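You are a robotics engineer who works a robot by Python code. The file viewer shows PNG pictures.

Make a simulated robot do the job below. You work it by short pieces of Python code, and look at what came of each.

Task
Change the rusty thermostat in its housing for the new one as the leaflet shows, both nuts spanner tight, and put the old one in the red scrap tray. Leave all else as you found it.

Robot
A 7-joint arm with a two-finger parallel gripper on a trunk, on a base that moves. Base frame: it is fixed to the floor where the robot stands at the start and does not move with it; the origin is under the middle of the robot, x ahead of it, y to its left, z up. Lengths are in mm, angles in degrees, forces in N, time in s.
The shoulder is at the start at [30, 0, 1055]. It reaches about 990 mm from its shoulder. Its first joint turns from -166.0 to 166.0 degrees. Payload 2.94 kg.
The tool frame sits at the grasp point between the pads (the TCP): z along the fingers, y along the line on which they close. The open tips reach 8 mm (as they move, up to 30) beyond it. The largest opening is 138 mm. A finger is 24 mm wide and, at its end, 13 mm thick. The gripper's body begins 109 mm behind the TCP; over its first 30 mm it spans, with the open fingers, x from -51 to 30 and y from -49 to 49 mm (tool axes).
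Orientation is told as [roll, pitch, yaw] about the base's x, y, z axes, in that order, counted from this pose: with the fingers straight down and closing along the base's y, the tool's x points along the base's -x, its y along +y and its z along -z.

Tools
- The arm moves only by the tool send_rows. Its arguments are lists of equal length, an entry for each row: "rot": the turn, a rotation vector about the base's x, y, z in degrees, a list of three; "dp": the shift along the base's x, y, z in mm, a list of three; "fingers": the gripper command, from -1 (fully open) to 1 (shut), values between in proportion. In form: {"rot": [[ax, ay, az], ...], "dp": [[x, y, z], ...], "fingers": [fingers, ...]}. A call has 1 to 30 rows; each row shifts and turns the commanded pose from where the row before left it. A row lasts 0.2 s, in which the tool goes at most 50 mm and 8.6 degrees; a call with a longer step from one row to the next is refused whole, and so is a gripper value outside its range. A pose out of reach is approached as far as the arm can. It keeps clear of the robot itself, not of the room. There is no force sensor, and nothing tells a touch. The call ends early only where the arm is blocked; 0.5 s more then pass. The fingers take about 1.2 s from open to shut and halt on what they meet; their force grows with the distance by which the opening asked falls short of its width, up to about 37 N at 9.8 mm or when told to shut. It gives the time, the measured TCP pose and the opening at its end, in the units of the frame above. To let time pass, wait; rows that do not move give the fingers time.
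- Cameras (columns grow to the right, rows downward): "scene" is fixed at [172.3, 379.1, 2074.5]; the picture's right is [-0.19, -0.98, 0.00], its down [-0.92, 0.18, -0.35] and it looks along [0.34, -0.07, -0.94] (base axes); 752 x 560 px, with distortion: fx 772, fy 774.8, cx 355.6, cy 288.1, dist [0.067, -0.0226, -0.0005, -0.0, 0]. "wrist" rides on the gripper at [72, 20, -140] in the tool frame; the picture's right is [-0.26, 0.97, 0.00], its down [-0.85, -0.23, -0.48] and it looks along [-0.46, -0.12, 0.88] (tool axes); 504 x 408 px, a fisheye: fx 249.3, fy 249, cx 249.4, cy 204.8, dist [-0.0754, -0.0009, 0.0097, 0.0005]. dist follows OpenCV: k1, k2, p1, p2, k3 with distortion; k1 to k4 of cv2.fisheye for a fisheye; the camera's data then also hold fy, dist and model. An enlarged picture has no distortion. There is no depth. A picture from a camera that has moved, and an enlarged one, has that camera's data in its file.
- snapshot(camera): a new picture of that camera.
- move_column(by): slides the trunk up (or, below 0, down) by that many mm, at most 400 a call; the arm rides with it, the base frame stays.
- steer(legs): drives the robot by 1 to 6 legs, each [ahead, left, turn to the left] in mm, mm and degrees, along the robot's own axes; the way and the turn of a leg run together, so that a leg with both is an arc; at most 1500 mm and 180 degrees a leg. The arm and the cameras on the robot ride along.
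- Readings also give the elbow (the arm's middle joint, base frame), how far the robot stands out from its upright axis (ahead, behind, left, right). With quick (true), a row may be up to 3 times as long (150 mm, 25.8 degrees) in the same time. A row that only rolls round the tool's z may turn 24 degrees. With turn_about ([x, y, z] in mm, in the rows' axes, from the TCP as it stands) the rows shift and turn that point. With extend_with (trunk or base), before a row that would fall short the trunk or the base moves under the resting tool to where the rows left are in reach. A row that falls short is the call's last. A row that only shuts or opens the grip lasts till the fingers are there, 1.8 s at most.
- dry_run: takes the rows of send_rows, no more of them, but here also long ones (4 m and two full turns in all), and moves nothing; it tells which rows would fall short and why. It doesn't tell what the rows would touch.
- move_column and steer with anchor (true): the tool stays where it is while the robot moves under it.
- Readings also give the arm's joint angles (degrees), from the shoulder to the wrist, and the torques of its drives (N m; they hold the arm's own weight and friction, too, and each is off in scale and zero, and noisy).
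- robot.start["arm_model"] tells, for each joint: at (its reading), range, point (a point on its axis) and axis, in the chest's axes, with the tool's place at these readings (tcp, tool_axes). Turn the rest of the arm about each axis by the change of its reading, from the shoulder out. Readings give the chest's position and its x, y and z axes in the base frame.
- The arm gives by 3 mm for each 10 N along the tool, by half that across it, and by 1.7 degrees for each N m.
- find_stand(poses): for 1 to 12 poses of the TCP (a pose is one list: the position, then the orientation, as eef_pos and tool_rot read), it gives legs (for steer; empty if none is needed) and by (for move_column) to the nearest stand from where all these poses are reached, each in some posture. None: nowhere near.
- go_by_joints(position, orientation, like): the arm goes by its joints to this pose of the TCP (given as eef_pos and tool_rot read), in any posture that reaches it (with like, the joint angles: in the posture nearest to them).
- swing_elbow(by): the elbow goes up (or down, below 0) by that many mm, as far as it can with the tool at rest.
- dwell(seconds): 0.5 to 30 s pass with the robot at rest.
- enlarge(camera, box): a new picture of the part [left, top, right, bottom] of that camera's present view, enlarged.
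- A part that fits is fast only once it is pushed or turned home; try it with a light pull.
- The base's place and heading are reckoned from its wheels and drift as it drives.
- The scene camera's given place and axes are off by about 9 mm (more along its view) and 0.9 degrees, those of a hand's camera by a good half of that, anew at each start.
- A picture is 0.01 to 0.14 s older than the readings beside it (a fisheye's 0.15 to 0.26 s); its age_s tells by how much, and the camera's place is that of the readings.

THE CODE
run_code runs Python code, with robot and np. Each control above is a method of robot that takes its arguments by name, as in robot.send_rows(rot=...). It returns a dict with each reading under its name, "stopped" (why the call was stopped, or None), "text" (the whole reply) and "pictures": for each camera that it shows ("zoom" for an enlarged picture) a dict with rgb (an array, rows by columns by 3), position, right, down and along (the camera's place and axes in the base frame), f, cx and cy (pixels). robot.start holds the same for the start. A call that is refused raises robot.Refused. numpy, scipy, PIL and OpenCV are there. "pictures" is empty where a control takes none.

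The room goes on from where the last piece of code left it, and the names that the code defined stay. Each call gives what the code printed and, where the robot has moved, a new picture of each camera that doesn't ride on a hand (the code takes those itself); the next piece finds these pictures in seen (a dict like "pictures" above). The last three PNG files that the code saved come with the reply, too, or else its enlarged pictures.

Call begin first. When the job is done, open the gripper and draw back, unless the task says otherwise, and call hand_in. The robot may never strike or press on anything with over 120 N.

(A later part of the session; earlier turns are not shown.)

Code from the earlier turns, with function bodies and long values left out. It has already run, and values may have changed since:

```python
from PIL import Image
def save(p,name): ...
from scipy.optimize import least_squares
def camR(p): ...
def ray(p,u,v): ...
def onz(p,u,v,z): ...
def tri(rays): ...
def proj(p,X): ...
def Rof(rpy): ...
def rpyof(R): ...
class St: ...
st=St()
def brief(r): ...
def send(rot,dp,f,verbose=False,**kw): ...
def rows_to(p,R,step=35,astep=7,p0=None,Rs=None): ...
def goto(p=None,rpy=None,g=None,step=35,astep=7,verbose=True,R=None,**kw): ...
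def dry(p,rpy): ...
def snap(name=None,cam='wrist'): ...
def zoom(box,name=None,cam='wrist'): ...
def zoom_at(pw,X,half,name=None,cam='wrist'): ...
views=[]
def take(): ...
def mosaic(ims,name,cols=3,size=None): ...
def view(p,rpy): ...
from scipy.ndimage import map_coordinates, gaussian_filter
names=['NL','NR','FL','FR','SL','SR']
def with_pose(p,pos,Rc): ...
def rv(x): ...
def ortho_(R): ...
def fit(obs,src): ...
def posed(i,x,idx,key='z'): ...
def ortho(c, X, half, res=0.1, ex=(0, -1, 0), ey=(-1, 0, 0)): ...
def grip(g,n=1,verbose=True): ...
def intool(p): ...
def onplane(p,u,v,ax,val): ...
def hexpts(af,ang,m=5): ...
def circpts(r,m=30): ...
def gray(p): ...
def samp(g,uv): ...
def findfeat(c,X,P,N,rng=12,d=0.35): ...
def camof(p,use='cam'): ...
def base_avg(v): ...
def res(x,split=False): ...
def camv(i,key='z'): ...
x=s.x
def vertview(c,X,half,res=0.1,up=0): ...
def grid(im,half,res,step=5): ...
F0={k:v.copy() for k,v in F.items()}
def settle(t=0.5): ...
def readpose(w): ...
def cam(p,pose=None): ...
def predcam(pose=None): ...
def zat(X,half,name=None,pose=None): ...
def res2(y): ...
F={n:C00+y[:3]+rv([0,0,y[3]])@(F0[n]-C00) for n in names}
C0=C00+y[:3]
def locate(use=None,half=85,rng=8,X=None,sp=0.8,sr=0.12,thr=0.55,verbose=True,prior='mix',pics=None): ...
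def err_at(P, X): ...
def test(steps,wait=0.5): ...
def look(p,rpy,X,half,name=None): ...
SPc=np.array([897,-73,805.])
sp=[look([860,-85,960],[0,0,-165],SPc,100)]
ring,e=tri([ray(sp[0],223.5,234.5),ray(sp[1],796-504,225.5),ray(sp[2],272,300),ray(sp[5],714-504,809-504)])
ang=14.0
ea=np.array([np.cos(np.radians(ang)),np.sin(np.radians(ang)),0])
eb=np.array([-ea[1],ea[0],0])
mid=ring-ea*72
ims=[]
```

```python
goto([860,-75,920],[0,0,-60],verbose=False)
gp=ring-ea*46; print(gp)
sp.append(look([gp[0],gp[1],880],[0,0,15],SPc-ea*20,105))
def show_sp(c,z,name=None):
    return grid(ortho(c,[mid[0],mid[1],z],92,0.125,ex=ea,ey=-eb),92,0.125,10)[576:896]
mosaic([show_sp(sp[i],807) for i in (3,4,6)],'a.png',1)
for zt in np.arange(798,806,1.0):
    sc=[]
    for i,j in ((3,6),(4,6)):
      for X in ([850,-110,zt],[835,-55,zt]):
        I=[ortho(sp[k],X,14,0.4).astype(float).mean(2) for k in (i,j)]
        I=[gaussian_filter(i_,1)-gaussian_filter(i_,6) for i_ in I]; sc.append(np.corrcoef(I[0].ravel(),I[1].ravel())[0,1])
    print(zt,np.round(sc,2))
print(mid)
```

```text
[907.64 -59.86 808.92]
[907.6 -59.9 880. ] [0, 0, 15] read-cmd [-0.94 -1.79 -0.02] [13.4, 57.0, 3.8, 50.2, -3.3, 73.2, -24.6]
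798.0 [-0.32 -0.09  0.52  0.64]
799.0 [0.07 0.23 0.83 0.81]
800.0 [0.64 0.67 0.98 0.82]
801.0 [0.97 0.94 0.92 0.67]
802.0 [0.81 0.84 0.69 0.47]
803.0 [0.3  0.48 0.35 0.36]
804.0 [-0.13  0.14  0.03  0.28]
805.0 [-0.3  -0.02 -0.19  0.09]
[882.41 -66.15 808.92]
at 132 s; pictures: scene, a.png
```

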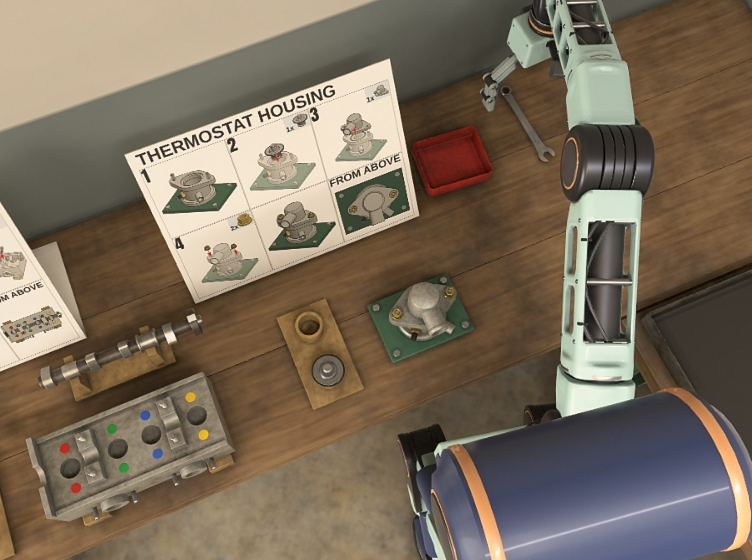

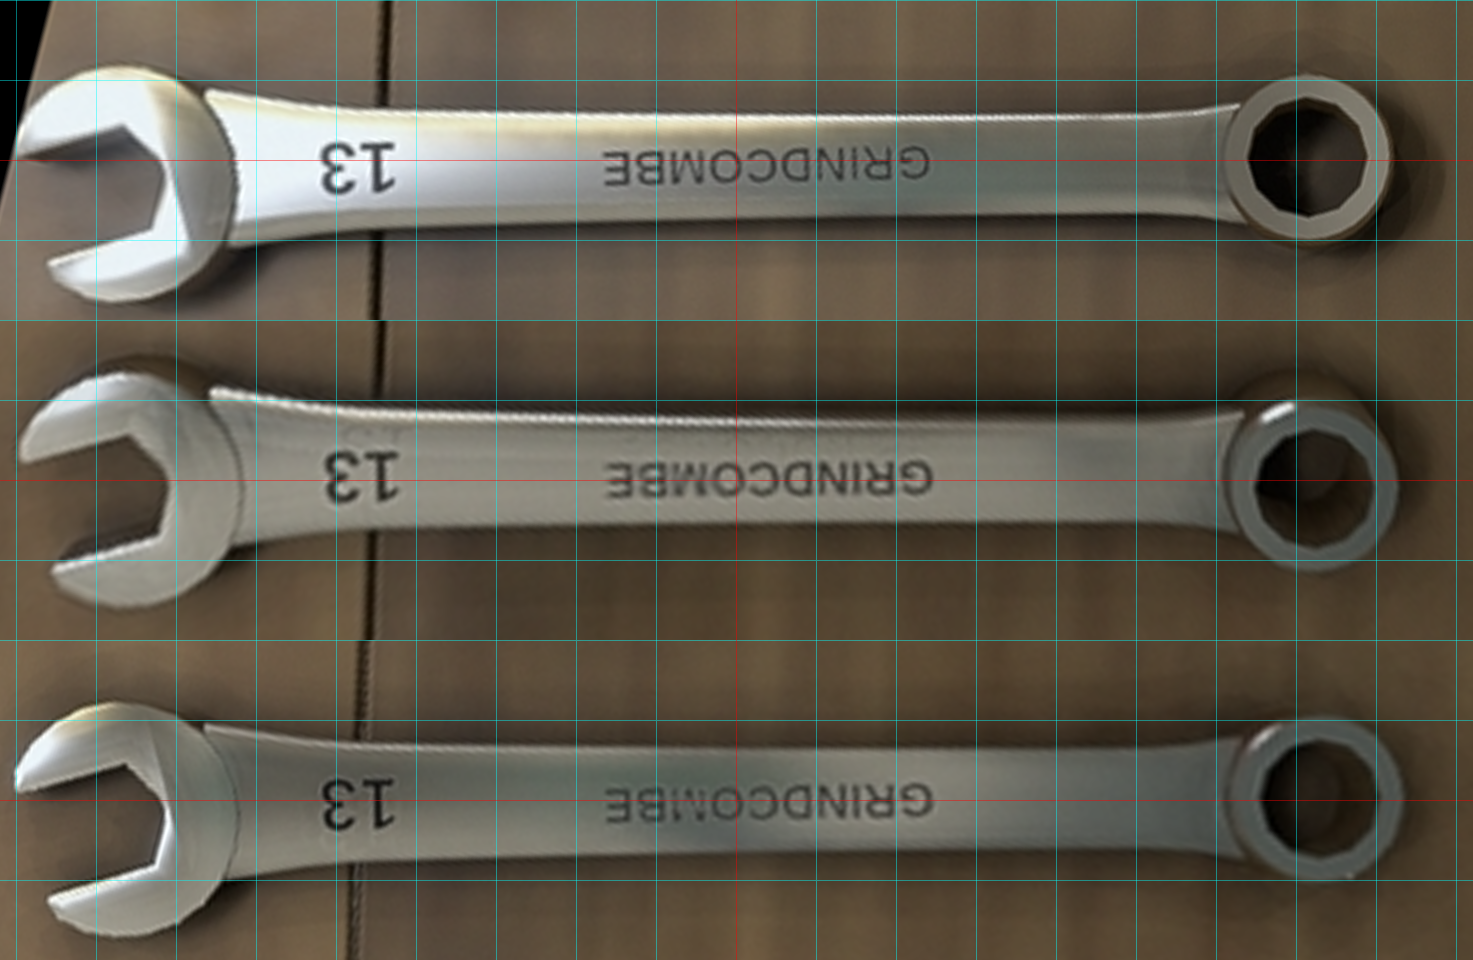

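```python
AM=robot.start['arm_model']
def fk(q):
    Rr=np.eye(3); t=np.zeros(3); pts=[];axs=[]
    for i in range(7):
        p=Rr@np.array(AM['point'][i])+t; a=Rr@np.array(AM['axis'][i]); a=a/np.linalg.norm(a)
        pts.append(p);axs.append(a)
        Q=rv(a*(q[i]-AM['at'][i])); Rr=Q@Rr; t=Q@(t-p)+p
    return np.array(pts),np.array(axs),Rr@np.array(AM['tcp'])+t,Rr@np.array(AM['tool_axes']).T
def jac(q,tip=(0,0,28)):
    P,A,t,Rt=fk(q); x_=t+Rt@np.array(tip,float)
    return np.vstack([np.cross(A,(x_-P)/1000).T,A.T])
TSD=np.array([.35,.35,.25,.25,.06,.06,.05])
def force(r,tau0,tip=(0,0,28)):
    # force (N) the hand puts on the world, base axes
    J=jac(r['joint angles'],tip)[:3]; d=np.array(r['joint torques'])-tau0
    return np.linalg.lstsq(J.T/TSD[:,None],d/TSD,rcond=None)[0]
def tauavg(n=3):
    T=[settle()['joint torques'] for _ in range(n)]; return np.mean(T,0)
def G(op): return 1-op/69.
grip(G(28),2)
gp=np.array([908.0,-59.3,0])
goto([gp[0],gp[1],845],[0,0,15.2],step=12)
goto([gp[0],gp[1],835],step=5,verbose=False); tau0=tauavg()
zs=[]
for k in range(8):
    goto(st.p-[0,0,1],verbose=False); r=settle()
    zz=zat(st.p+st.R@[0,0,30],45); rp=readpose(zz); zs.append(zz)
    f=force(r,tau0)
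    print(round(st.p[2],1),'read',rp[0],'F',f,r['joint torques'],r['opening'])
    if f[2]<-5: break
mosaic([zs[0]['rgb'],zs[-1]['rgb']],'a.png',2)
```

```text
g 0.5942028985507246 open 27.6 t 133.6
t 134.7 pos [907.1, -60.9, 843.0] rot [0.1, 0.3, 15.1] open 27.6 stopped None
   q [13.4, 59.3, 3.7, 51.7, -3.5, 69.3, -25.0] tau [-0.08, -23.47, 0.75, -7.63, 0.11, -0.05, 0.02]
834.0 read [907.95 -60.   833.8 ] F [-0.08  0.04  0.02] [-0.02, -23.24, 0.67, -7.94, 0.09, 0.05, 0.03] 27.6
833.0 read [906.6  -59.97 833.11] F [-0.05  0.04 -0.1 ] [-0.07, -23.02, 0.73, -8.05, 0.08, 0.05, 0.02] 27.6
832.0 read [907.31 -60.04 831.54] F [ 0.04 -0.04  0.05] [0.05, -23.31, 0.59, -7.99, 0.08, 0.01, 0.05] 27.6
831.0 read [907.96 -60.39 830.49] F [-0.05  0.01 -0.12] [-0.07, -23.15, 0.72, -7.91, 0.07, 0.04, 0.03] 27.6
830.0 read [908.29 -59.63 830.  ] F [-0.04 -0.    0.06] [-0.06, -23.41, 0.52, -7.84, 0.09, 0.03, 0.01] 27.6
829.0 read [908.36 -59.7  829.69] F [-0.05 -0.01 -1.69] [0.03, -22.27, 0.44, -7.23, 0.1, 0.03, 0.05] 27.6
828.0 read [907.68 -59.71 829.76] F [-0.31 -0.09 -3.75] [0.01, -20.52, 0.39, -6.76, 0.05, 0.12, 0.05] 27.6
827.0 read [907.7  -59.71 829.72] F [-0.03 -0.01 -5.28] [-0.02, -19.59, 0.64, -6.32, 0.07, 0.04, 0.04] 27.6
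at 145 s; pictures: scene, a.png
```

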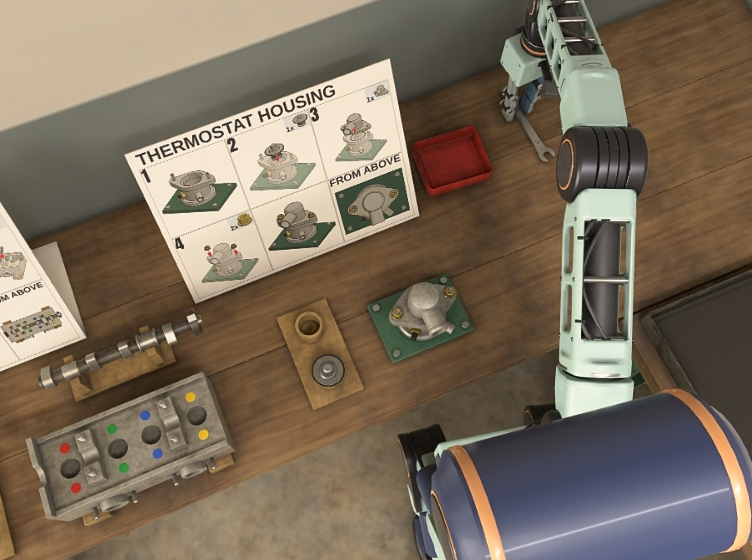

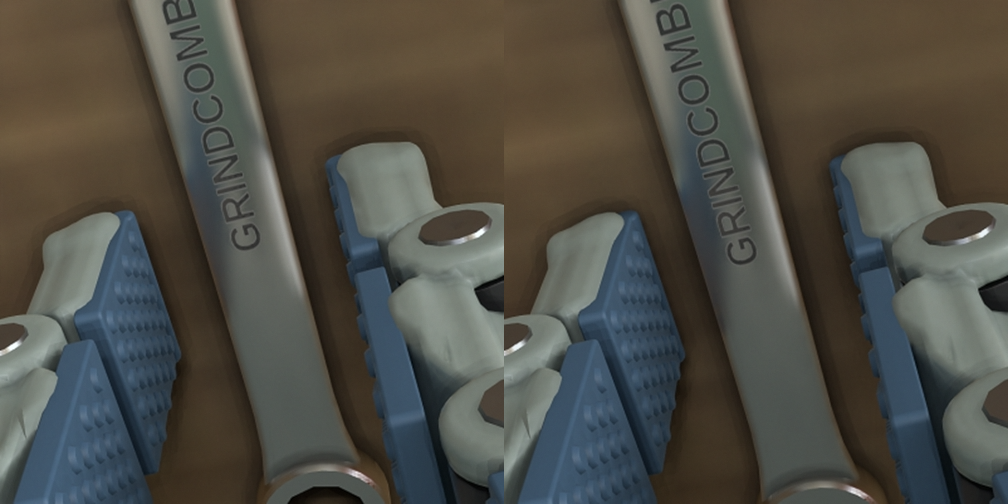

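```python
goto([gp[0],gp[1],829.8],verbose=False); r=settle(); print(force(r,tau0))
grip(G(15),2); grip(1,2); r=settle(); print(force(r,tau0),r['opening'],r['eef_pos'])
SPhome=(st.p.copy(),st.R.copy())
z0_=zat(st.p+st.R@[55,0,25],105); c0=cam(z0_,readpose(z0_))
goto(st.p+[0,0,8],step=4,verbose=False); goto(st.p+[0,0,30],step=12,verbose=False); r=settle(); brief(r); print(force(r,tau0))
z1=zat(st.p+st.R@[55,0,25],105)
def toolortho(p,X,half,res=0.125,gs=10):
    # seen from above: right = tool -x, down = tool -y
    return grid(ortho(intool(p),X,half,res,ex=(-1,0,0),ey=(0,-1,0)),half,res,gs)
mosaic([toolortho(z0_,[30,0,23],92)[500:970],toolortho(z1,[30,0,23],92)[500:970]],'a.png',1)
save(z1,'b.png')
```

```text
[ 0.08 -0.03 -0.7 ]
g 0.782608695652174 open 14.4 t 147.1
g 1 open 13.4 t 148.1
[ 0.07 -0.15  0.19] 13.4 [907.4, -60.7, 828.9]
t 150.9 pos [907.1, -60.2, 869.9] rot [0.0, 0.1, 15.1] open 13.4 stopped None
   q [13.3, 57.5, 3.8, 50.9, -3.4, 71.8, -24.9] tau [0.04, -23.67, 0.6, -8.16, 0.07, 0.06, 0.02]
[-0.12 -0.04  0.68]
at 151 s; pictures: scene, a.png, b.png
```

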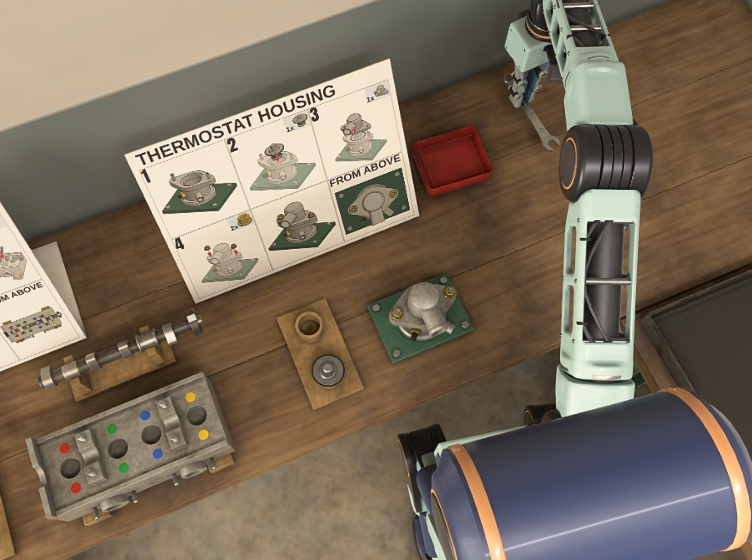

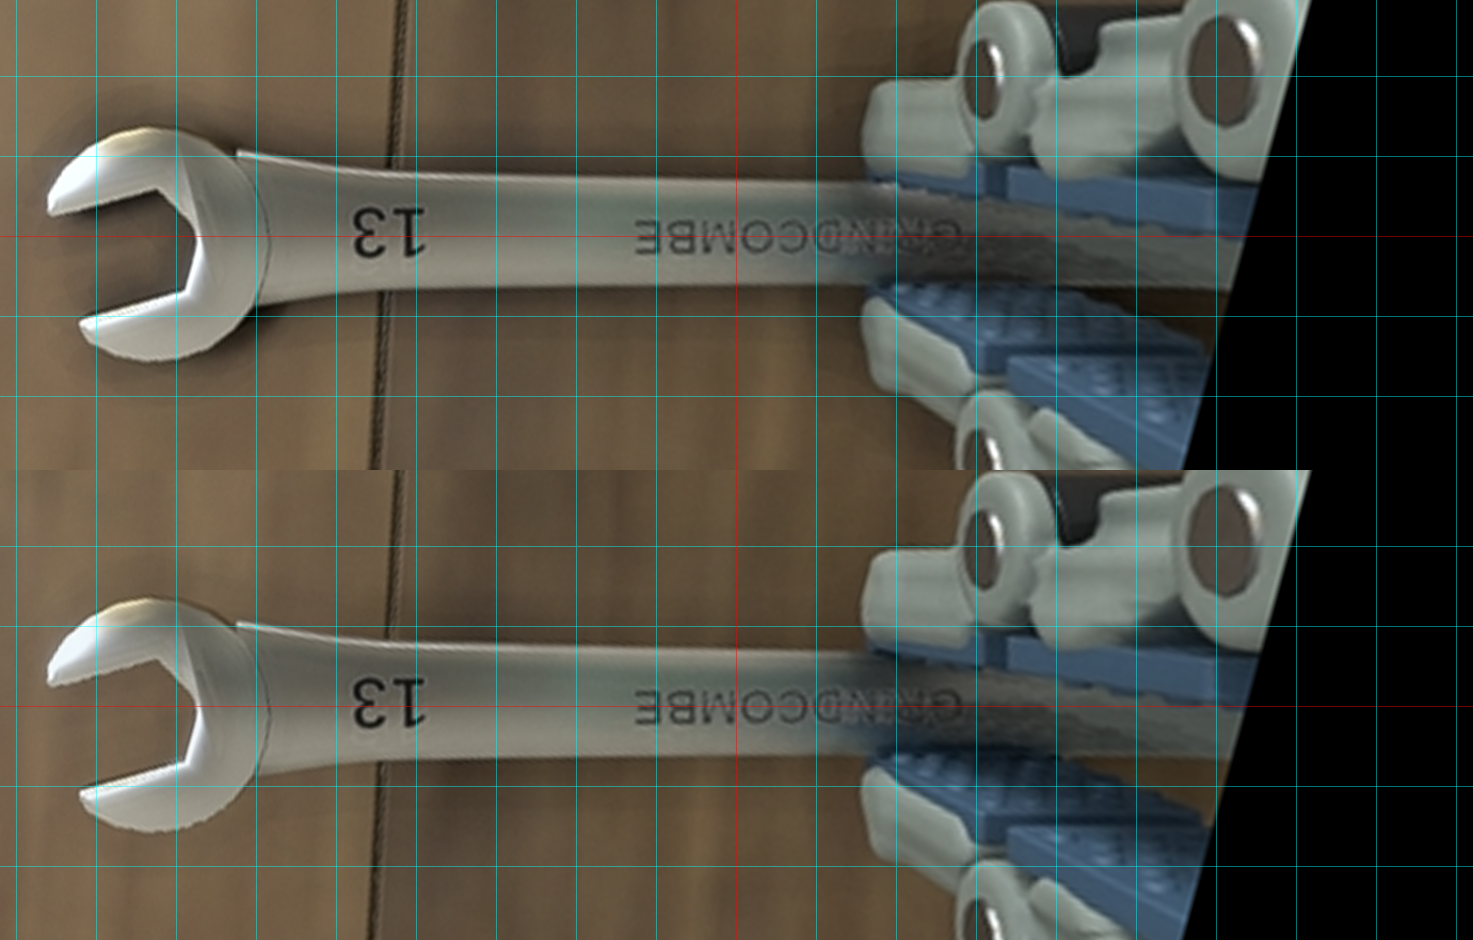

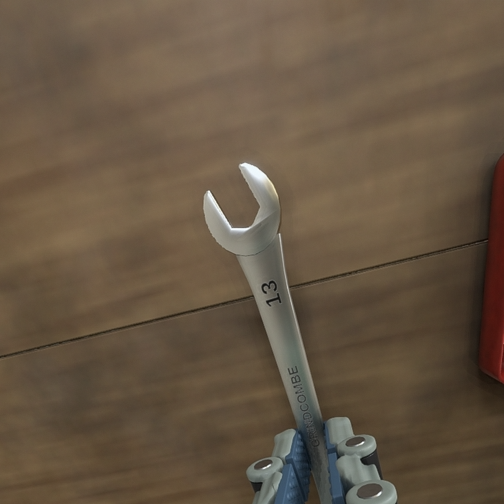

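```python
zj=zat(st.p+st.R@[103,-1,23],35)
a_=toolortho(zj,[103,0,23],20,0.05,5)
def nutang(c,X,dz=-0.8,af=12.7):
    im=np.asarray(c['rgb'],float); g=gaussian_filter(im[...,0]*0.5+im[...,1]*0.5,0.5); g2=gaussian_filter(im[...,0]-im[...,2],0.5)
    sc=[]; A=np.arange(0,60,1.0)
    for a in A:
        P,N=hexpts(af,a,7); Q=X+[0,0,dz]+P
        s=0
        for gg in (g,g2):
            d=np.array([samp(gg,proj(c,Q+N*(o+0.2)))-samp(gg,proj(c,Q+N*(o-0.2))) for o in (-0.4,-0.2,0,0.2,0.4)])
            s+=np.sqrt(np.abs(d.reshape(5,6,7).mean(2)).max(0)).mean()
        sc.append(s)
    sc=np.array(sc); k=sc.argmax(); wv=np.clip(sc-(sc.max()-0.15*(sc.max()-sc.min())),0,None)
    dA=(A-A[k]+30)%60-30
    return (A[k]+(dA*wv).sum()/wv.sum())%60      # direction of a flat's normal
for n in ('SL','SR'):
    print(n,[round(nutang(camv(i),F0[n]*0+x[6+3*names.index(n):9+3*names.index(n)]),1) for i in (7,8,9,11,12,13,14,15,16)])
Image.fromarray(a_).save('a.png')
```

```text
SL [np.float64(41.5), np.float64(41.2), np.float64(41.6), np.float64(41.4), np.float64(41.6), np.float64(41.4), np.float64(41.3), np.float64(41.1), np.float64(41.5)]
SR [np.float64(41.7), np.float64(41.5), np.float64(41.8), np.float64(41.3), np.float64(41.9), np.float64(42.1), np.float64(41.8), np.float64(40.6), np.float64(42.0)]
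at 151 s; pictures: a.png
```

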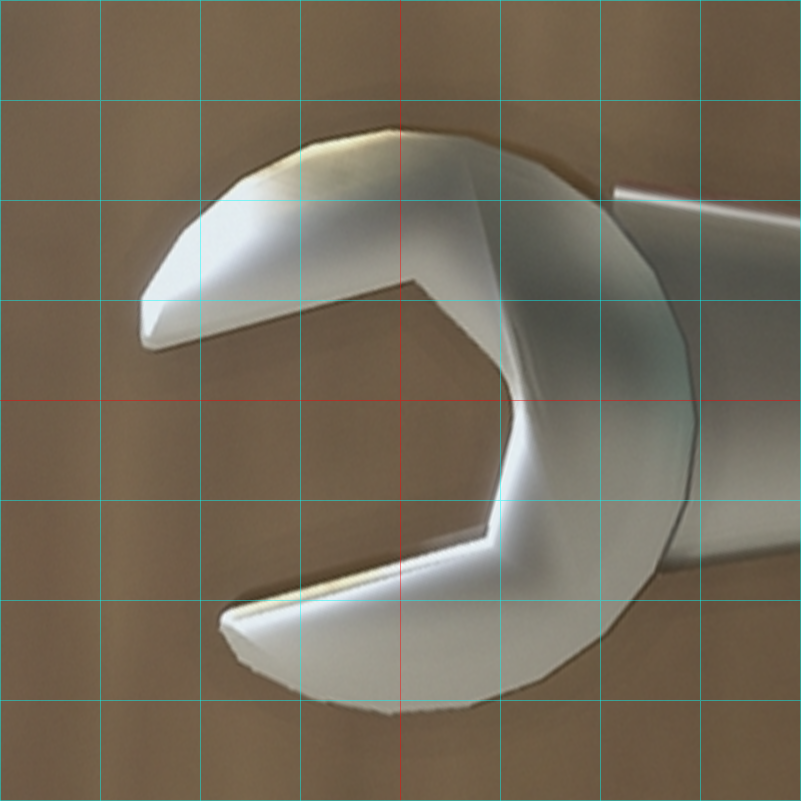

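```python
JAW=np.array([104.2,-1.5,25.4]); JANG=16.0
glog=[(v['r']['joint angles'],v['r']['joint torques'],0) for v in views[4:]]
def logfree(n=2,m=0.07):
    for _ in range(n):
        r=settle(); glog.append((r['joint angles'],r['joint torques'],m))
def jawpose(N,psi,back=0,dz=0,side=0):
    R=Rof([0,0,psi]); a=np.radians(psi+JANG); u=np.array([np.cos(a),np.sin(a),0]); v=np.array([-u[1],u[0],0])
    return np.array([N[0],N[1],N[2]-4.2+dz])+u*back+v*side-R@JAW,R
logfree()
goto([860,-50,990],[0,0,0],verbose=False); logfree()
goto([720,20,1000],[0,0,-15],verbose=False); logfree()
for psi in (-10,-40,-64,-95,-124):
    p,R=jawpose(F['SR'],psi,dz=60); r=goto(p,R=R,verbose=False); logfree(); print(psi,p,st.last['joint angles'],r['stopped'])
def greg(q):
    # regressor: torque = sum over links of axis . (first moment x up)
    P,A,t,Rt=fk(q); Y=np.zeros((7,21)); Rr=np.eye(3); up=np.array([0,0,9.81])
    for i in range(7):
        Rr=rv(A[i]*(q[i]-AM['at'][i]))@Rr
        for j in range(i+1):
            for k in range(3): Y[j,3*i+k]=A[j]@np.cross(Rr[:,k],up)
    pay=np.array([A[j]@np.cross((t+Rt@[30,0,25]-P[j])/1000,up) for j in range(7)])
    return Y,pay
def gfit():
    global GP
    D=[(greg(q),np.array(t),m) for q,t,m in glog]
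    def rs(p):
        return np.concatenate([((1+p[21:28])*(Y@p[:21]+m*pay)+p[28:35]-t)/np.array([.2,.2,.12,.12,.03,.03,.03]) for (Y,pay),t,m in D]+[p[21:28]/0.04,p[:21]/5,p[28:]/0.5])
    s=least_squares(rs,np.zeros(35),loss='soft_l1'); GP=s.x
    print('rms',(s.fun[:7*len(D)].reshape(-1,7)*[.2,.2,.12,.12,.03,.03,.03]).std(0),'scale',GP[21:28],'off',GP[28:])
gfit()
```

```text
-10 [660.85 142.86 970.35] [-5.0, 9.9, 5.1, 112.8, -0.9, 57.2, 21.1] None
-40 [638.76  93.64 970.35] [-3.2, 6.0, -0.1, 117.8, 0.0, 56.1, 43.8] None
-64 [605.    66.48 970.35] [-1.8, 0.9, -3.0, 123.8, 0.1, 55.3, 63.3] None
-95 [550.38  55.54 970.35] [-10.4, -7.0, -12.9, 132.4, -1.9, 54.8, 94.0] None
-124 [500.95  72.25 970.35] [-10.9, -15.6, -9.7, 139.4, -3.2, 56.3, 127.8] None
rms [0.12 0.23 0.1  0.16 0.03 0.03 0.03] scale [-0.   -0.03  0.01  0.02  0.   -0.01  0.  ] off [-0.05 -0.16  0.16  0.18  0.11 -0.02  0.02]
at 168 s; pictures: scene
```

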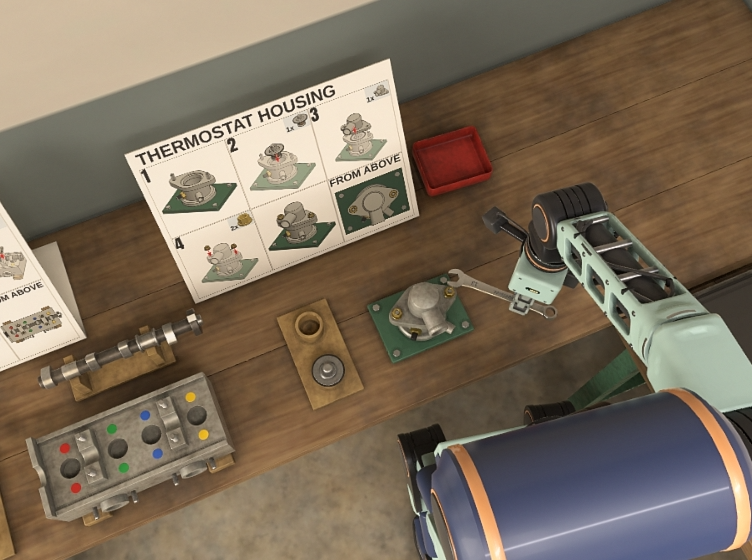

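```python
st.m=0.07; st.bias=np.zeros(7)
NSD=np.array([.13,.2,.1,.14,.03,.03,.03])
def dtau(r):
    Y,pay=greg(r['joint angles'])
    return (np.array(r['joint torques'])-GP[28:35])/(1+GP[21:28])-Y@GP[:21]-st.m*pay
def wrench(r,tip):
    J=jac(r['joint angles'],tip); d=dtau(r)-st.bias
    A=np.vstack([J.T/NSD[:,None],np.diag([0,0,0,1/0.15,1/0.15,0])]); b=np.r_[d/NSD,np.zeros(6)]
    return np.linalg.lstsq(A,b,rcond=None)[0]
def tare(n=3): st.bias=np.mean([dtau(settle()) for _ in range(n)],0)
def jawerr(P,N,psi):
    j=P[0]+P[1]@JAW; a=np.radians(psi+JANG); d=j-np.array([N[0],N[1],N[2]-4.2])
    return np.array([d[0]*np.cos(a)+d[1]*np.sin(a),-d[0]*np.sin(a)+d[1]*np.cos(a),d[2]])
psi=-64.3; N=F['SR']
p,R=jawpose(N,-90,dz=60,back=10); goto(p,R=R,verbose=False)
p,R=jawpose(N,psi,dz=40,back=25); goto(p,R=R,verbose=False)
p,R=jawpose(N,psi,dz=0,back=22); goto(p,R=R,step=12); tare()
P,zz=locate(X=N-[0,0,25]+0.3*(C0-N),half=95); print(jawerr(P,N,psi),rpyof(P[1]),st.bias)
z2=zat(N,45)
mosaic([zz['rgb'],z2['rgb']],'a.png',2)
```

```text
t 172.2 pos [619.7, 48.3, 909.6] rot [0.1, 0.2, -64.3] open 13.4 stopped None
   q [-12.1, 9.6, -17.3, 125.4, 4.1, 45.5, 56.8] tau [0.36, -10.18, -0.22, -6.8, 0.22, -0.07, -0.02]
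loc ['NR', 'FR', 'SR'] px 0.18 true-cmd [ 0.55 -1.59  0.2 ] [ 0.14  0.02 -0.  ]
[23.5  -0.61  0.43] [  0.04   0.13 -64.3 ] [-0.09 -0.02 -0.05 -0.05  0.01  0.03  0.  ]
at 174 s; pictures: scene, a.png
```

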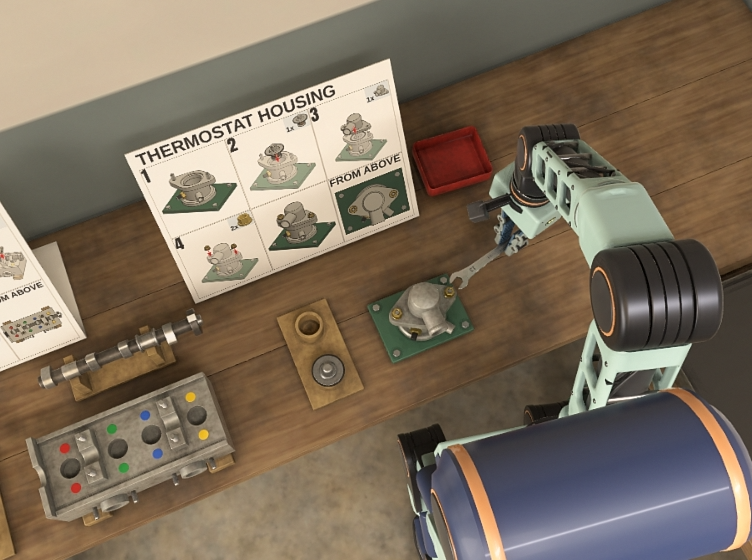

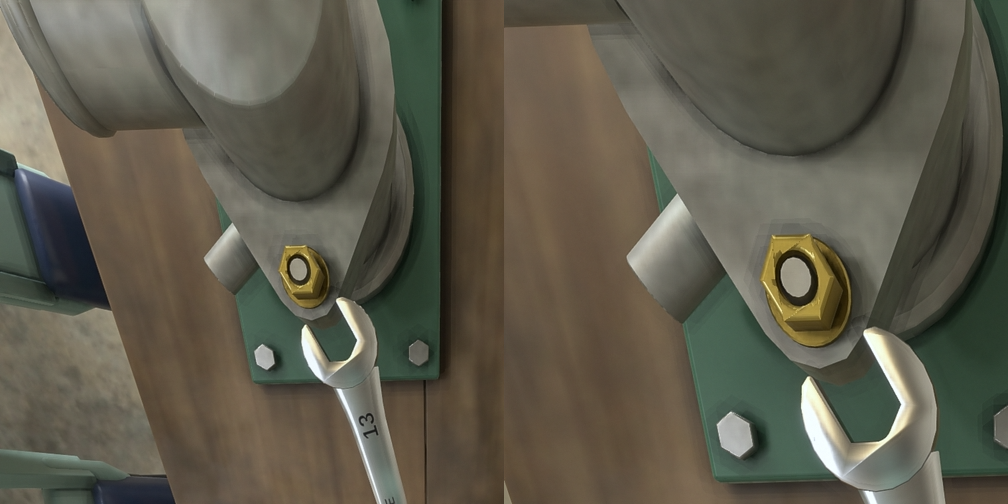

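```python
def worldortho(zz,P,X,half=25,res=0.1,gs=5):
    return grid(ortho(cam(zz,P),X,half,res),half,res,gs)
def slide(N,psi,backs,corr,fmax=5,use=None):
    # corr: [along, side, z] added to the aim
    for b in backs:
        p,R=jawpose(N,psi,back=b+corr[0],side=corr[1],dz=corr[2]); goto(p,R=R,step=3,verbose=False); r=settle()
        P,zz=locate(X=N-[0,0,20],half=75,verbose=False,use=use); e=jawerr(P,N,psi); wv=wrench(r,JAW)
        a=np.radians(psi+JANG); fa=wv[0]*np.cos(a)+wv[1]*np.sin(a); fs=-wv[0]*np.sin(a)+wv[1]*np.cos(a)
        print('back',b,'jaw',e,'yaw %.1f'%rpyof(P[1])[2],'F along %.1f side %.1f z %.1f  Mz %.2f'%(fa,fs,wv[2],wv[5]))
        if np.linalg.norm(wv[:3])>fmax: break
    return P,zz
corr=np.array([-1.3,0.6,-0.3])
P,zz=slide(N,psi,[17,14,12,10,8,6,4,2,1,0],corr)
Image.fromarray(worldortho(zat(N,45),P,N-[0,0,1])).save('a.png')
```

```text
back 17 jaw [16.1   0.01  0.81] yaw -64.3 F along -0.1 side 0.0 z -0.4  Mz 0.00
back 14 jaw [13.09  0.1   0.3 ] yaw -64.4 F along 0.1 side -1.1 z -0.5  Mz 0.04
back 12 jaw [11.67  0.13  0.53] yaw -64.4 F along 0.0 side -0.6 z -0.8  Mz 0.01
back 10 jaw [9.42 0.16 0.42] yaw -64.3 F along -0.0 side 0.0 z -1.1  Mz 0.01
back 8 jaw [7.58 0.24 0.35] yaw -64.4 F along -0.6 side -0.6 z -0.9  Mz 0.02
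back 6 jaw [7.54 0.21 0.39] yaw -64.5 F along -5.1 side 0.2 z -2.5  Mz -0.03
at 181 s; pictures: scene, a.png
```

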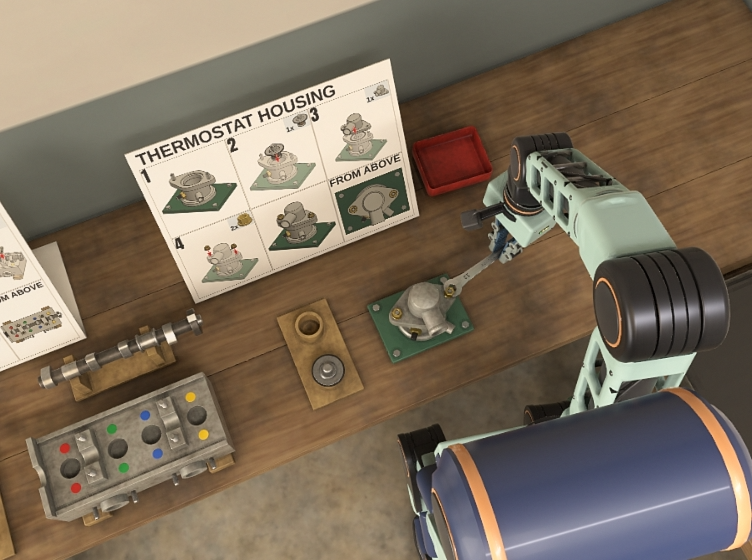

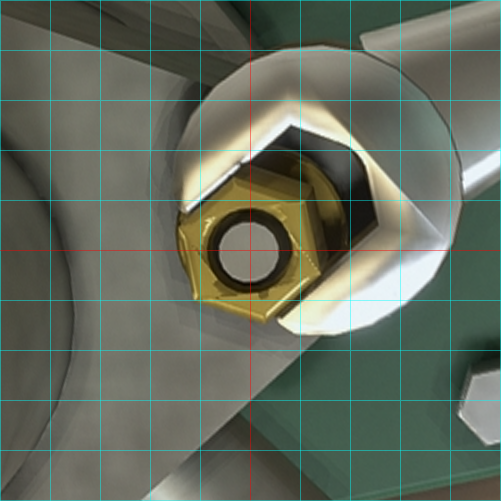

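```python
for c1,c2,bs in ((0.6,-0.3,[8]),(-0.2,-0.3,[8,6.5]),(-1.0,-0.3,[6.5]),(1.4,-0.3,[6.5])):
    print('side',c1); P,zz=slide(N,psi,bs,np.array([-1.3,c1,c2]),fmax=8)
    if jawerr(P,N,psi)[0]<7: break
Image.fromarray(worldortho(zat(N,35),P,N-[0,0,1],20,0.05)).save('a.png')
```

```text
side 0.6
back 8 jaw [7.51 0.2  0.2 ] yaw -64.4 F along -1.0 side -0.9 z -0.7  Mz -0.06
side -0.2
back 8 jaw [7.54 0.19 0.24] yaw -64.4 F along -0.6 side -0.4 z -1.1  Mz 0.03
back 6.5 jaw [7.54 0.16 0.22] yaw -64.5 F along -4.5 side -0.2 z -1.6  Mz -0.05
side -1.0
back 6.5 jaw [7.49 0.11 0.04] yaw -64.6 F along -2.1 side -1.3 z -0.8  Mz -0.04
side 1.4
back 6.5 jaw [7.5  0.23 0.39] yaw -64.2 F along -3.8 side 1.4 z -1.2  Mz -0.03
at 185 s; pictures: scene, a.png
```

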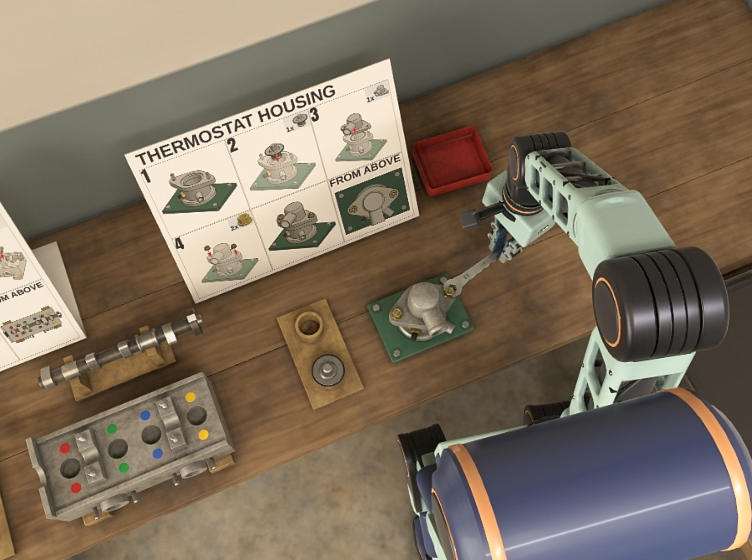

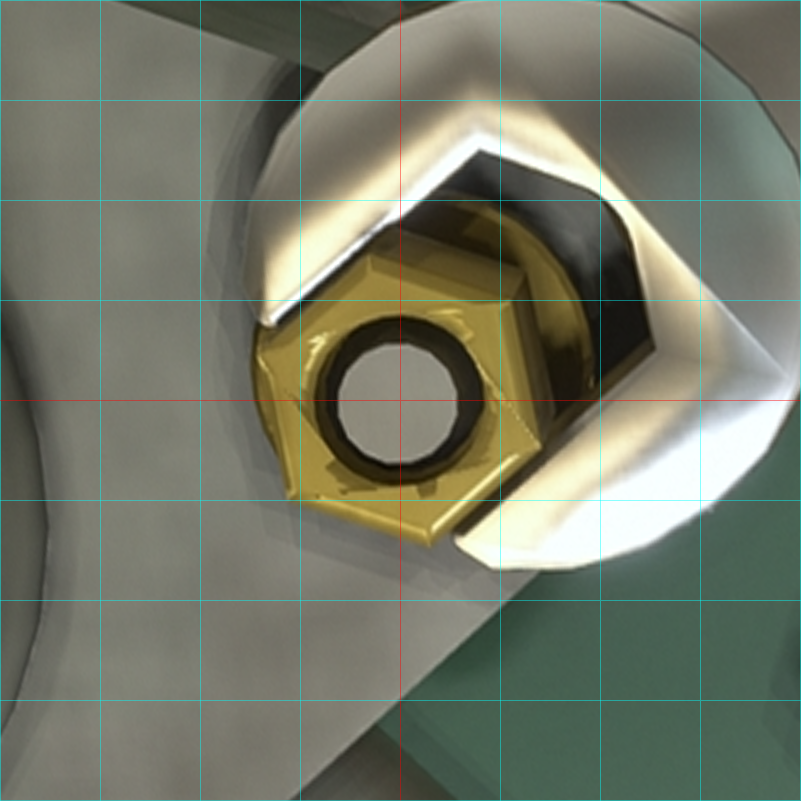

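```python
for c1,c2,bs in ((0.6,-0.3,[9.8]),(2.6,-0.3,[9.8]),(3.6,-0.3,[9.8]),(0.6,-0.3,[9.8]),(-1.4,-0.3,[9.8]),(-2.4,-0.3,[9.8]),(0.6,-0.3,[9.8])):
    print('side',c1,end=' '); P,zz=slide(N,psi,bs,np.array([-1.3,c1,c2]),fmax=8)
Image.fromarray(worldortho(zat(N,35),P,N-[0,0,1],20,0.05)).save('a.png')
```

```text
side 0.6 back 9.8 jaw [7.84 0.17 0.32] yaw -64.4 F along 0.4 side -1.2 z -0.7  Mz -0.01
side 2.6 back 9.8 jaw [ 7.99  0.54 -0.03] yaw -64.0 F along -1.1 side 1.6 z -2.1  Mz -0.08
side 3.6 back 9.8 jaw [8.   0.92 0.04] yaw -63.8 F along -1.9 side 3.5 z -1.9  Mz -0.07
side 0.6 back 9.8 jaw [8.79 0.83 0.15] yaw -64.3 F along 0.6 side -0.0 z -1.0  Mz 0.03
side -1.4 back 9.8 jaw [9.3  0.13 0.12] yaw -64.7 F along 1.0 side -2.4 z -0.9  Mz 0.02
side -2.4 back 9.8 jaw [ 9.26 -0.06  0.04] yaw -64.8 F along 0.6 side -3.0 z -0.7  Mz -0.04
side 0.6 back 9.8 jaw [8.58 0.01 0.15] yaw -64.3 F along -0.6 side -0.4 z -1.0  Mz -0.01
at 193 s; pictures: scene, a.png
```

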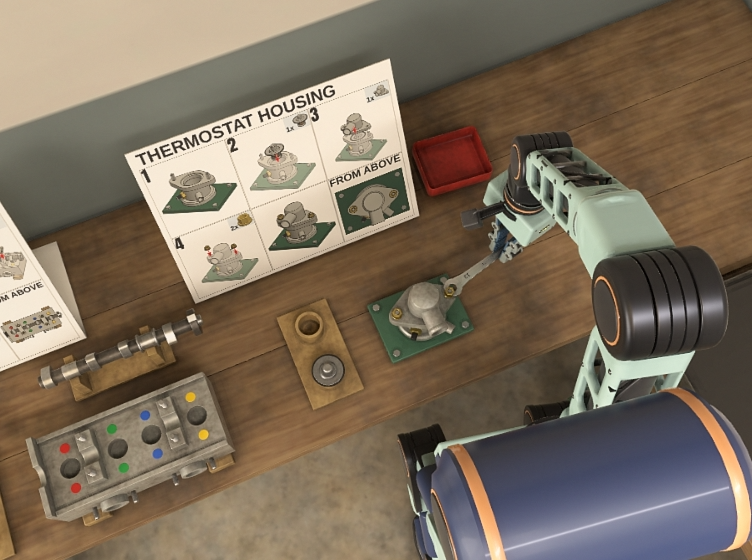

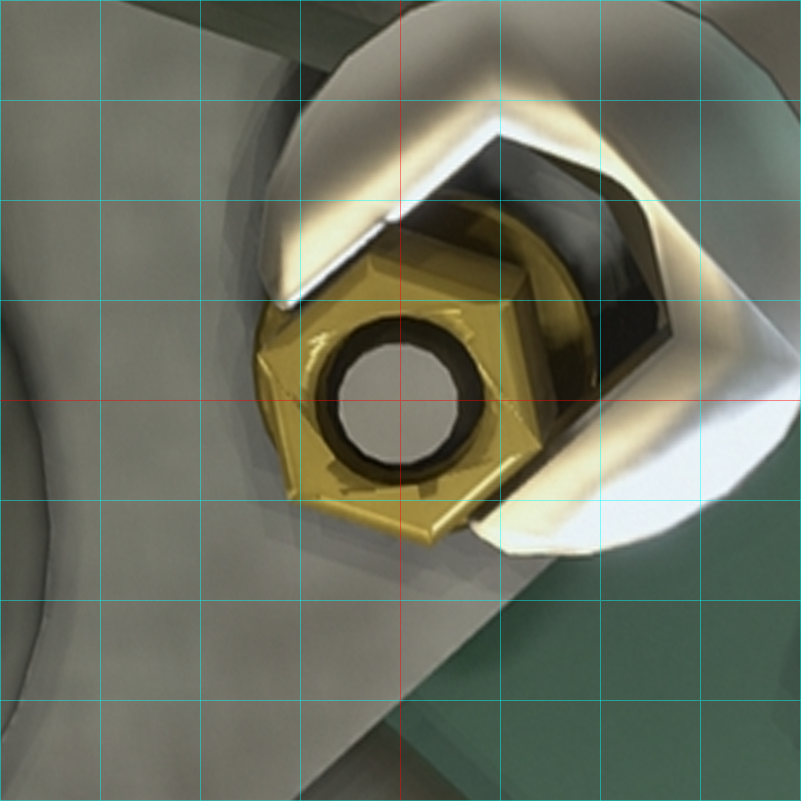

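```python
for c1,c2,bs in ((1.6,0.7,[10.5,9,7.5,6,5]),):
    print('side',c1); P,zz=slide(N,psi,bs,np.array([-1.0,c1,c2]),fmax=7)
Image.fromarray(worldortho(zat(N,35),P,N-[0,0,1],20,0.05)).save('a.png')
```

```text
side 1.6
back 10.5 jaw [9.98 0.37 0.72] yaw -64.2 F along -0.7 side 1.3 z 0.1  Mz -0.05
back 9 jaw [8.02 0.71 0.38] yaw -64.2 F along 0.5 side 2.1 z 0.3  Mz -0.04
back 7.5 jaw [6.9  0.77 1.07] yaw -64.3 F along -0.5 side 1.9 z -0.2  Mz 0.00
back 6 jaw [5.55 0.74 0.74] yaw -64.3 F along -0.3 side 1.5 z -0.2  Mz -0.02
back 5 jaw [4.29 0.78 0.72] yaw -64.3 F along -0.2 side 1.3 z -0.3  Mz -0.01
at 198 s; pictures: scene, a.png
```

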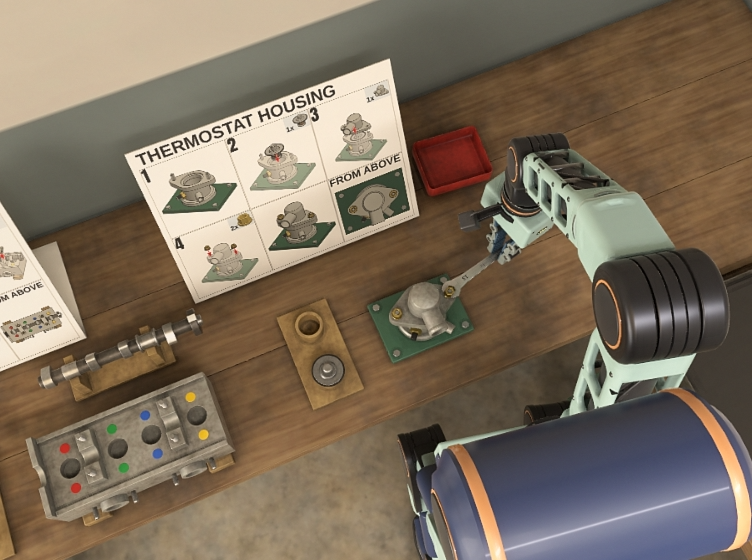

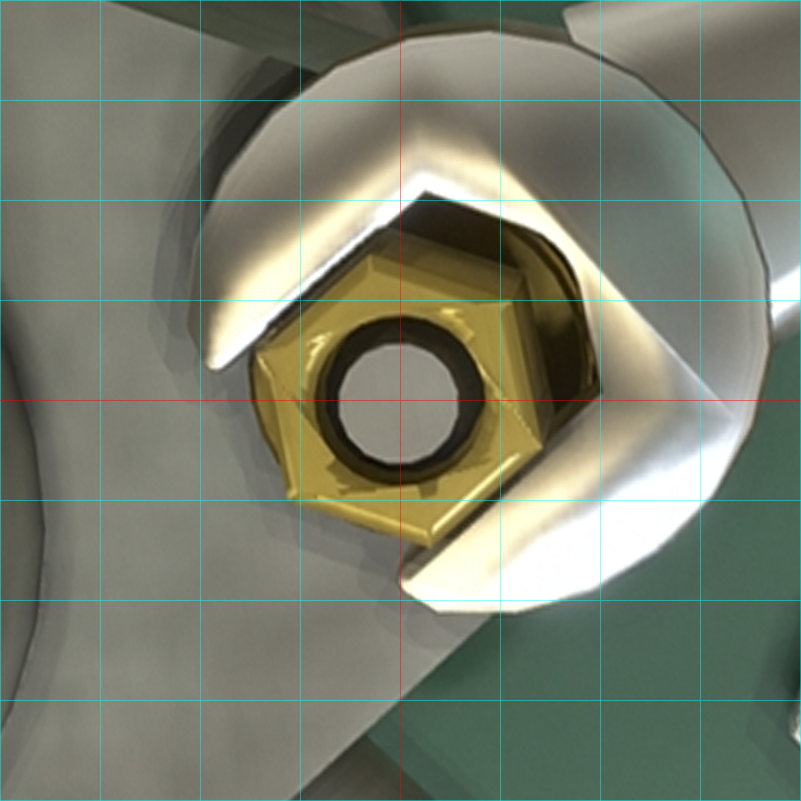

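```python
corr=np.array([-0.6,1.0,0.7])
P,zz=slide(N,psi,[3,1.5,0.3,-0.7,-1.7],corr,fmax=2.5)
Image.fromarray(worldortho(zat(N,35),P,N-[0,0,1],20,0.05)).save('a.png')
```

```text
back 3 jaw [4.28 0.79 0.79] yaw -64.4 F along -0.3 side 1.1 z -0.0  Mz -0.02
back 1.5 jaw [1.76 0.77 1.28] yaw -64.4 F along -0.0 side 1.1 z -0.2  Mz -0.02
back 0.3 jaw [1.73 0.79 1.19] yaw -64.4 F along -3.0 side 2.1 z -1.0  Mz 0.02
at 200 s; pictures: scene, a.png
```

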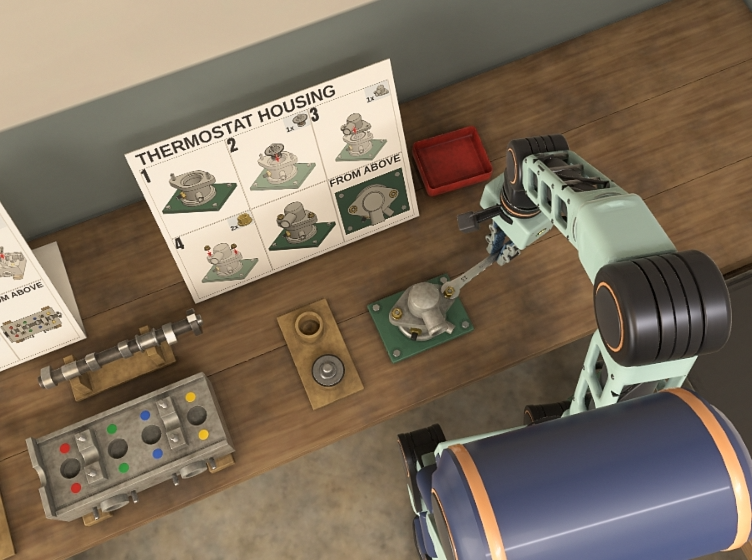

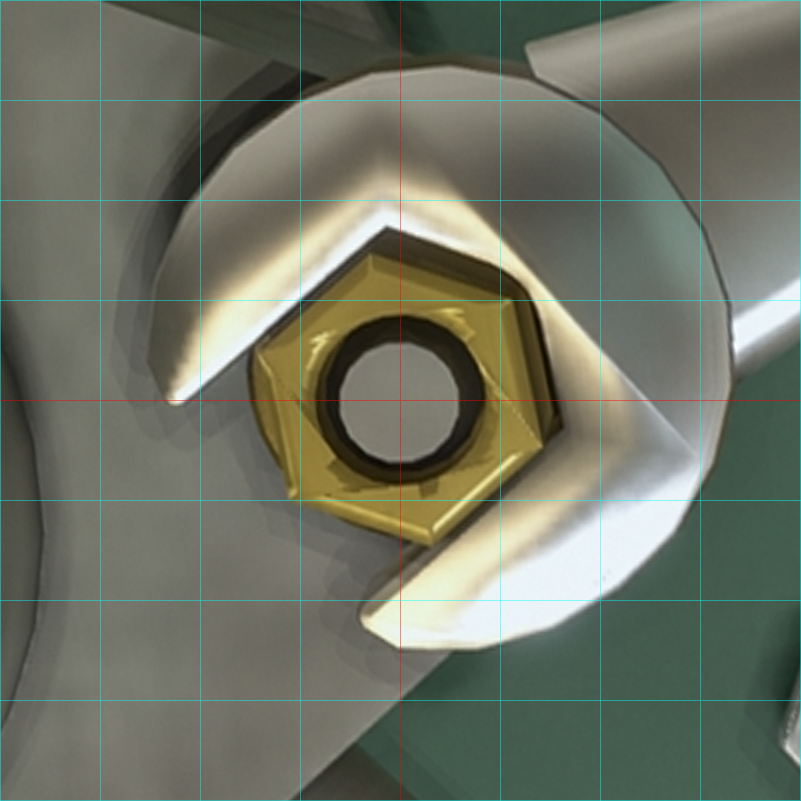

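```python
def jawimg(zz):
    return ortho(intool(zz),[104,-1.5,22],16,0.08,ex=(-1,0,0),ey=(0,-1,0))
tlog=[]
def turn(N,steps,mmax=4.5,fmax=55,use=None,stop_at=None):
    ims=[]
    for da in steps:
        Q=rv([0,0,da]); piv=st.p+st.R@(JAW+JOFF)
        goto(piv+Q@(st.p-piv),R=Q@st.R,astep=2.0,verbose=False); r=settle()
        P,zz=locate(X=N-[0,0,20],half=75,verbose=False,use=use,prior='read',sr=0.25); ps=rpyof(P[1])[2]
        e=jawerr(P,N,ps); wv=wrench(r,JAW+JOFF); a=np.radians(ps+JANG)
        fa=wv[0]*np.cos(a)+wv[1]*np.sin(a); fs=-wv[0]*np.sin(a)+wv[1]*np.cos(a)
        z2=zat(N,30,pose=P); na=nutang(cam(z2,P),N); ims.append(jawimg(z2))
        print('cmd %.1f tool %.1f nut %.1f'%(rpyof(st.R)[2],ps,na),'jaw',e,'F along %.1f side %.1f z %.1f  Mz %.2f'%(fa,fs,wv[2],wv[5]),'open',r['opening'],'tilt',rpyof(P[1])[:2])
        tlog.append((rpyof(st.R)[2],ps,na,wv[5],fs))
        if abs(wv[5])>mmax or np.linalg.norm(wv[:3])>fmax or st.last['stopped']: break
        if stop_at is not None and abs(wv[5])>stop_at: break
    mosaic(ims[-8:],'a.png',4)
JOFF=np.array([1.7,0.,0])
turn(N,[2,2,2,2,2,2])
```

```text
cmd -62.3 tool -62.4 nut 41.9 jaw [1.69 0.64 0.93] F along -3.5 side 1.3 z -1.1  Mz -0.04 open 13.4 tilt [0.14 0.02]
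cmd -60.3 tool -60.7 nut 42.5 jaw [1.74 0.61 1.03] F along -1.9 side 2.6 z -1.1  Mz 0.10 open 13.4 tilt [ 0.06 -0.08]
cmd -58.3 tool -58.7 nut 44.5 jaw [1.73 0.53 1.25] F along -1.7 side 2.5 z -0.9  Mz 0.21 open 13.4 tilt [ 0.04 -0.1 ]
cmd -56.3 tool -56.7 nut 46.5 jaw [1.7  0.49 1.21] F along -0.5 side 1.0 z -1.1  Mz 0.10 open 13.4 tilt [ 0.02 -0.04]
cmd -54.3 tool -54.8 nut 48.3 jaw [1.69 0.43 1.09] F along -2.4 side 1.1 z -1.1  Mz 0.04 open 13.4 tilt [ 0.07 -0.06]
cmd -52.3 tool -52.7 nut 50.5 jaw [1.67 0.43 1.05] F along 1.2 side 1.2 z 1.1  Mz 0.08 open 13.4 tilt [ 0.03 -0.28]
at 207 s; pictures: scene, a.png
```

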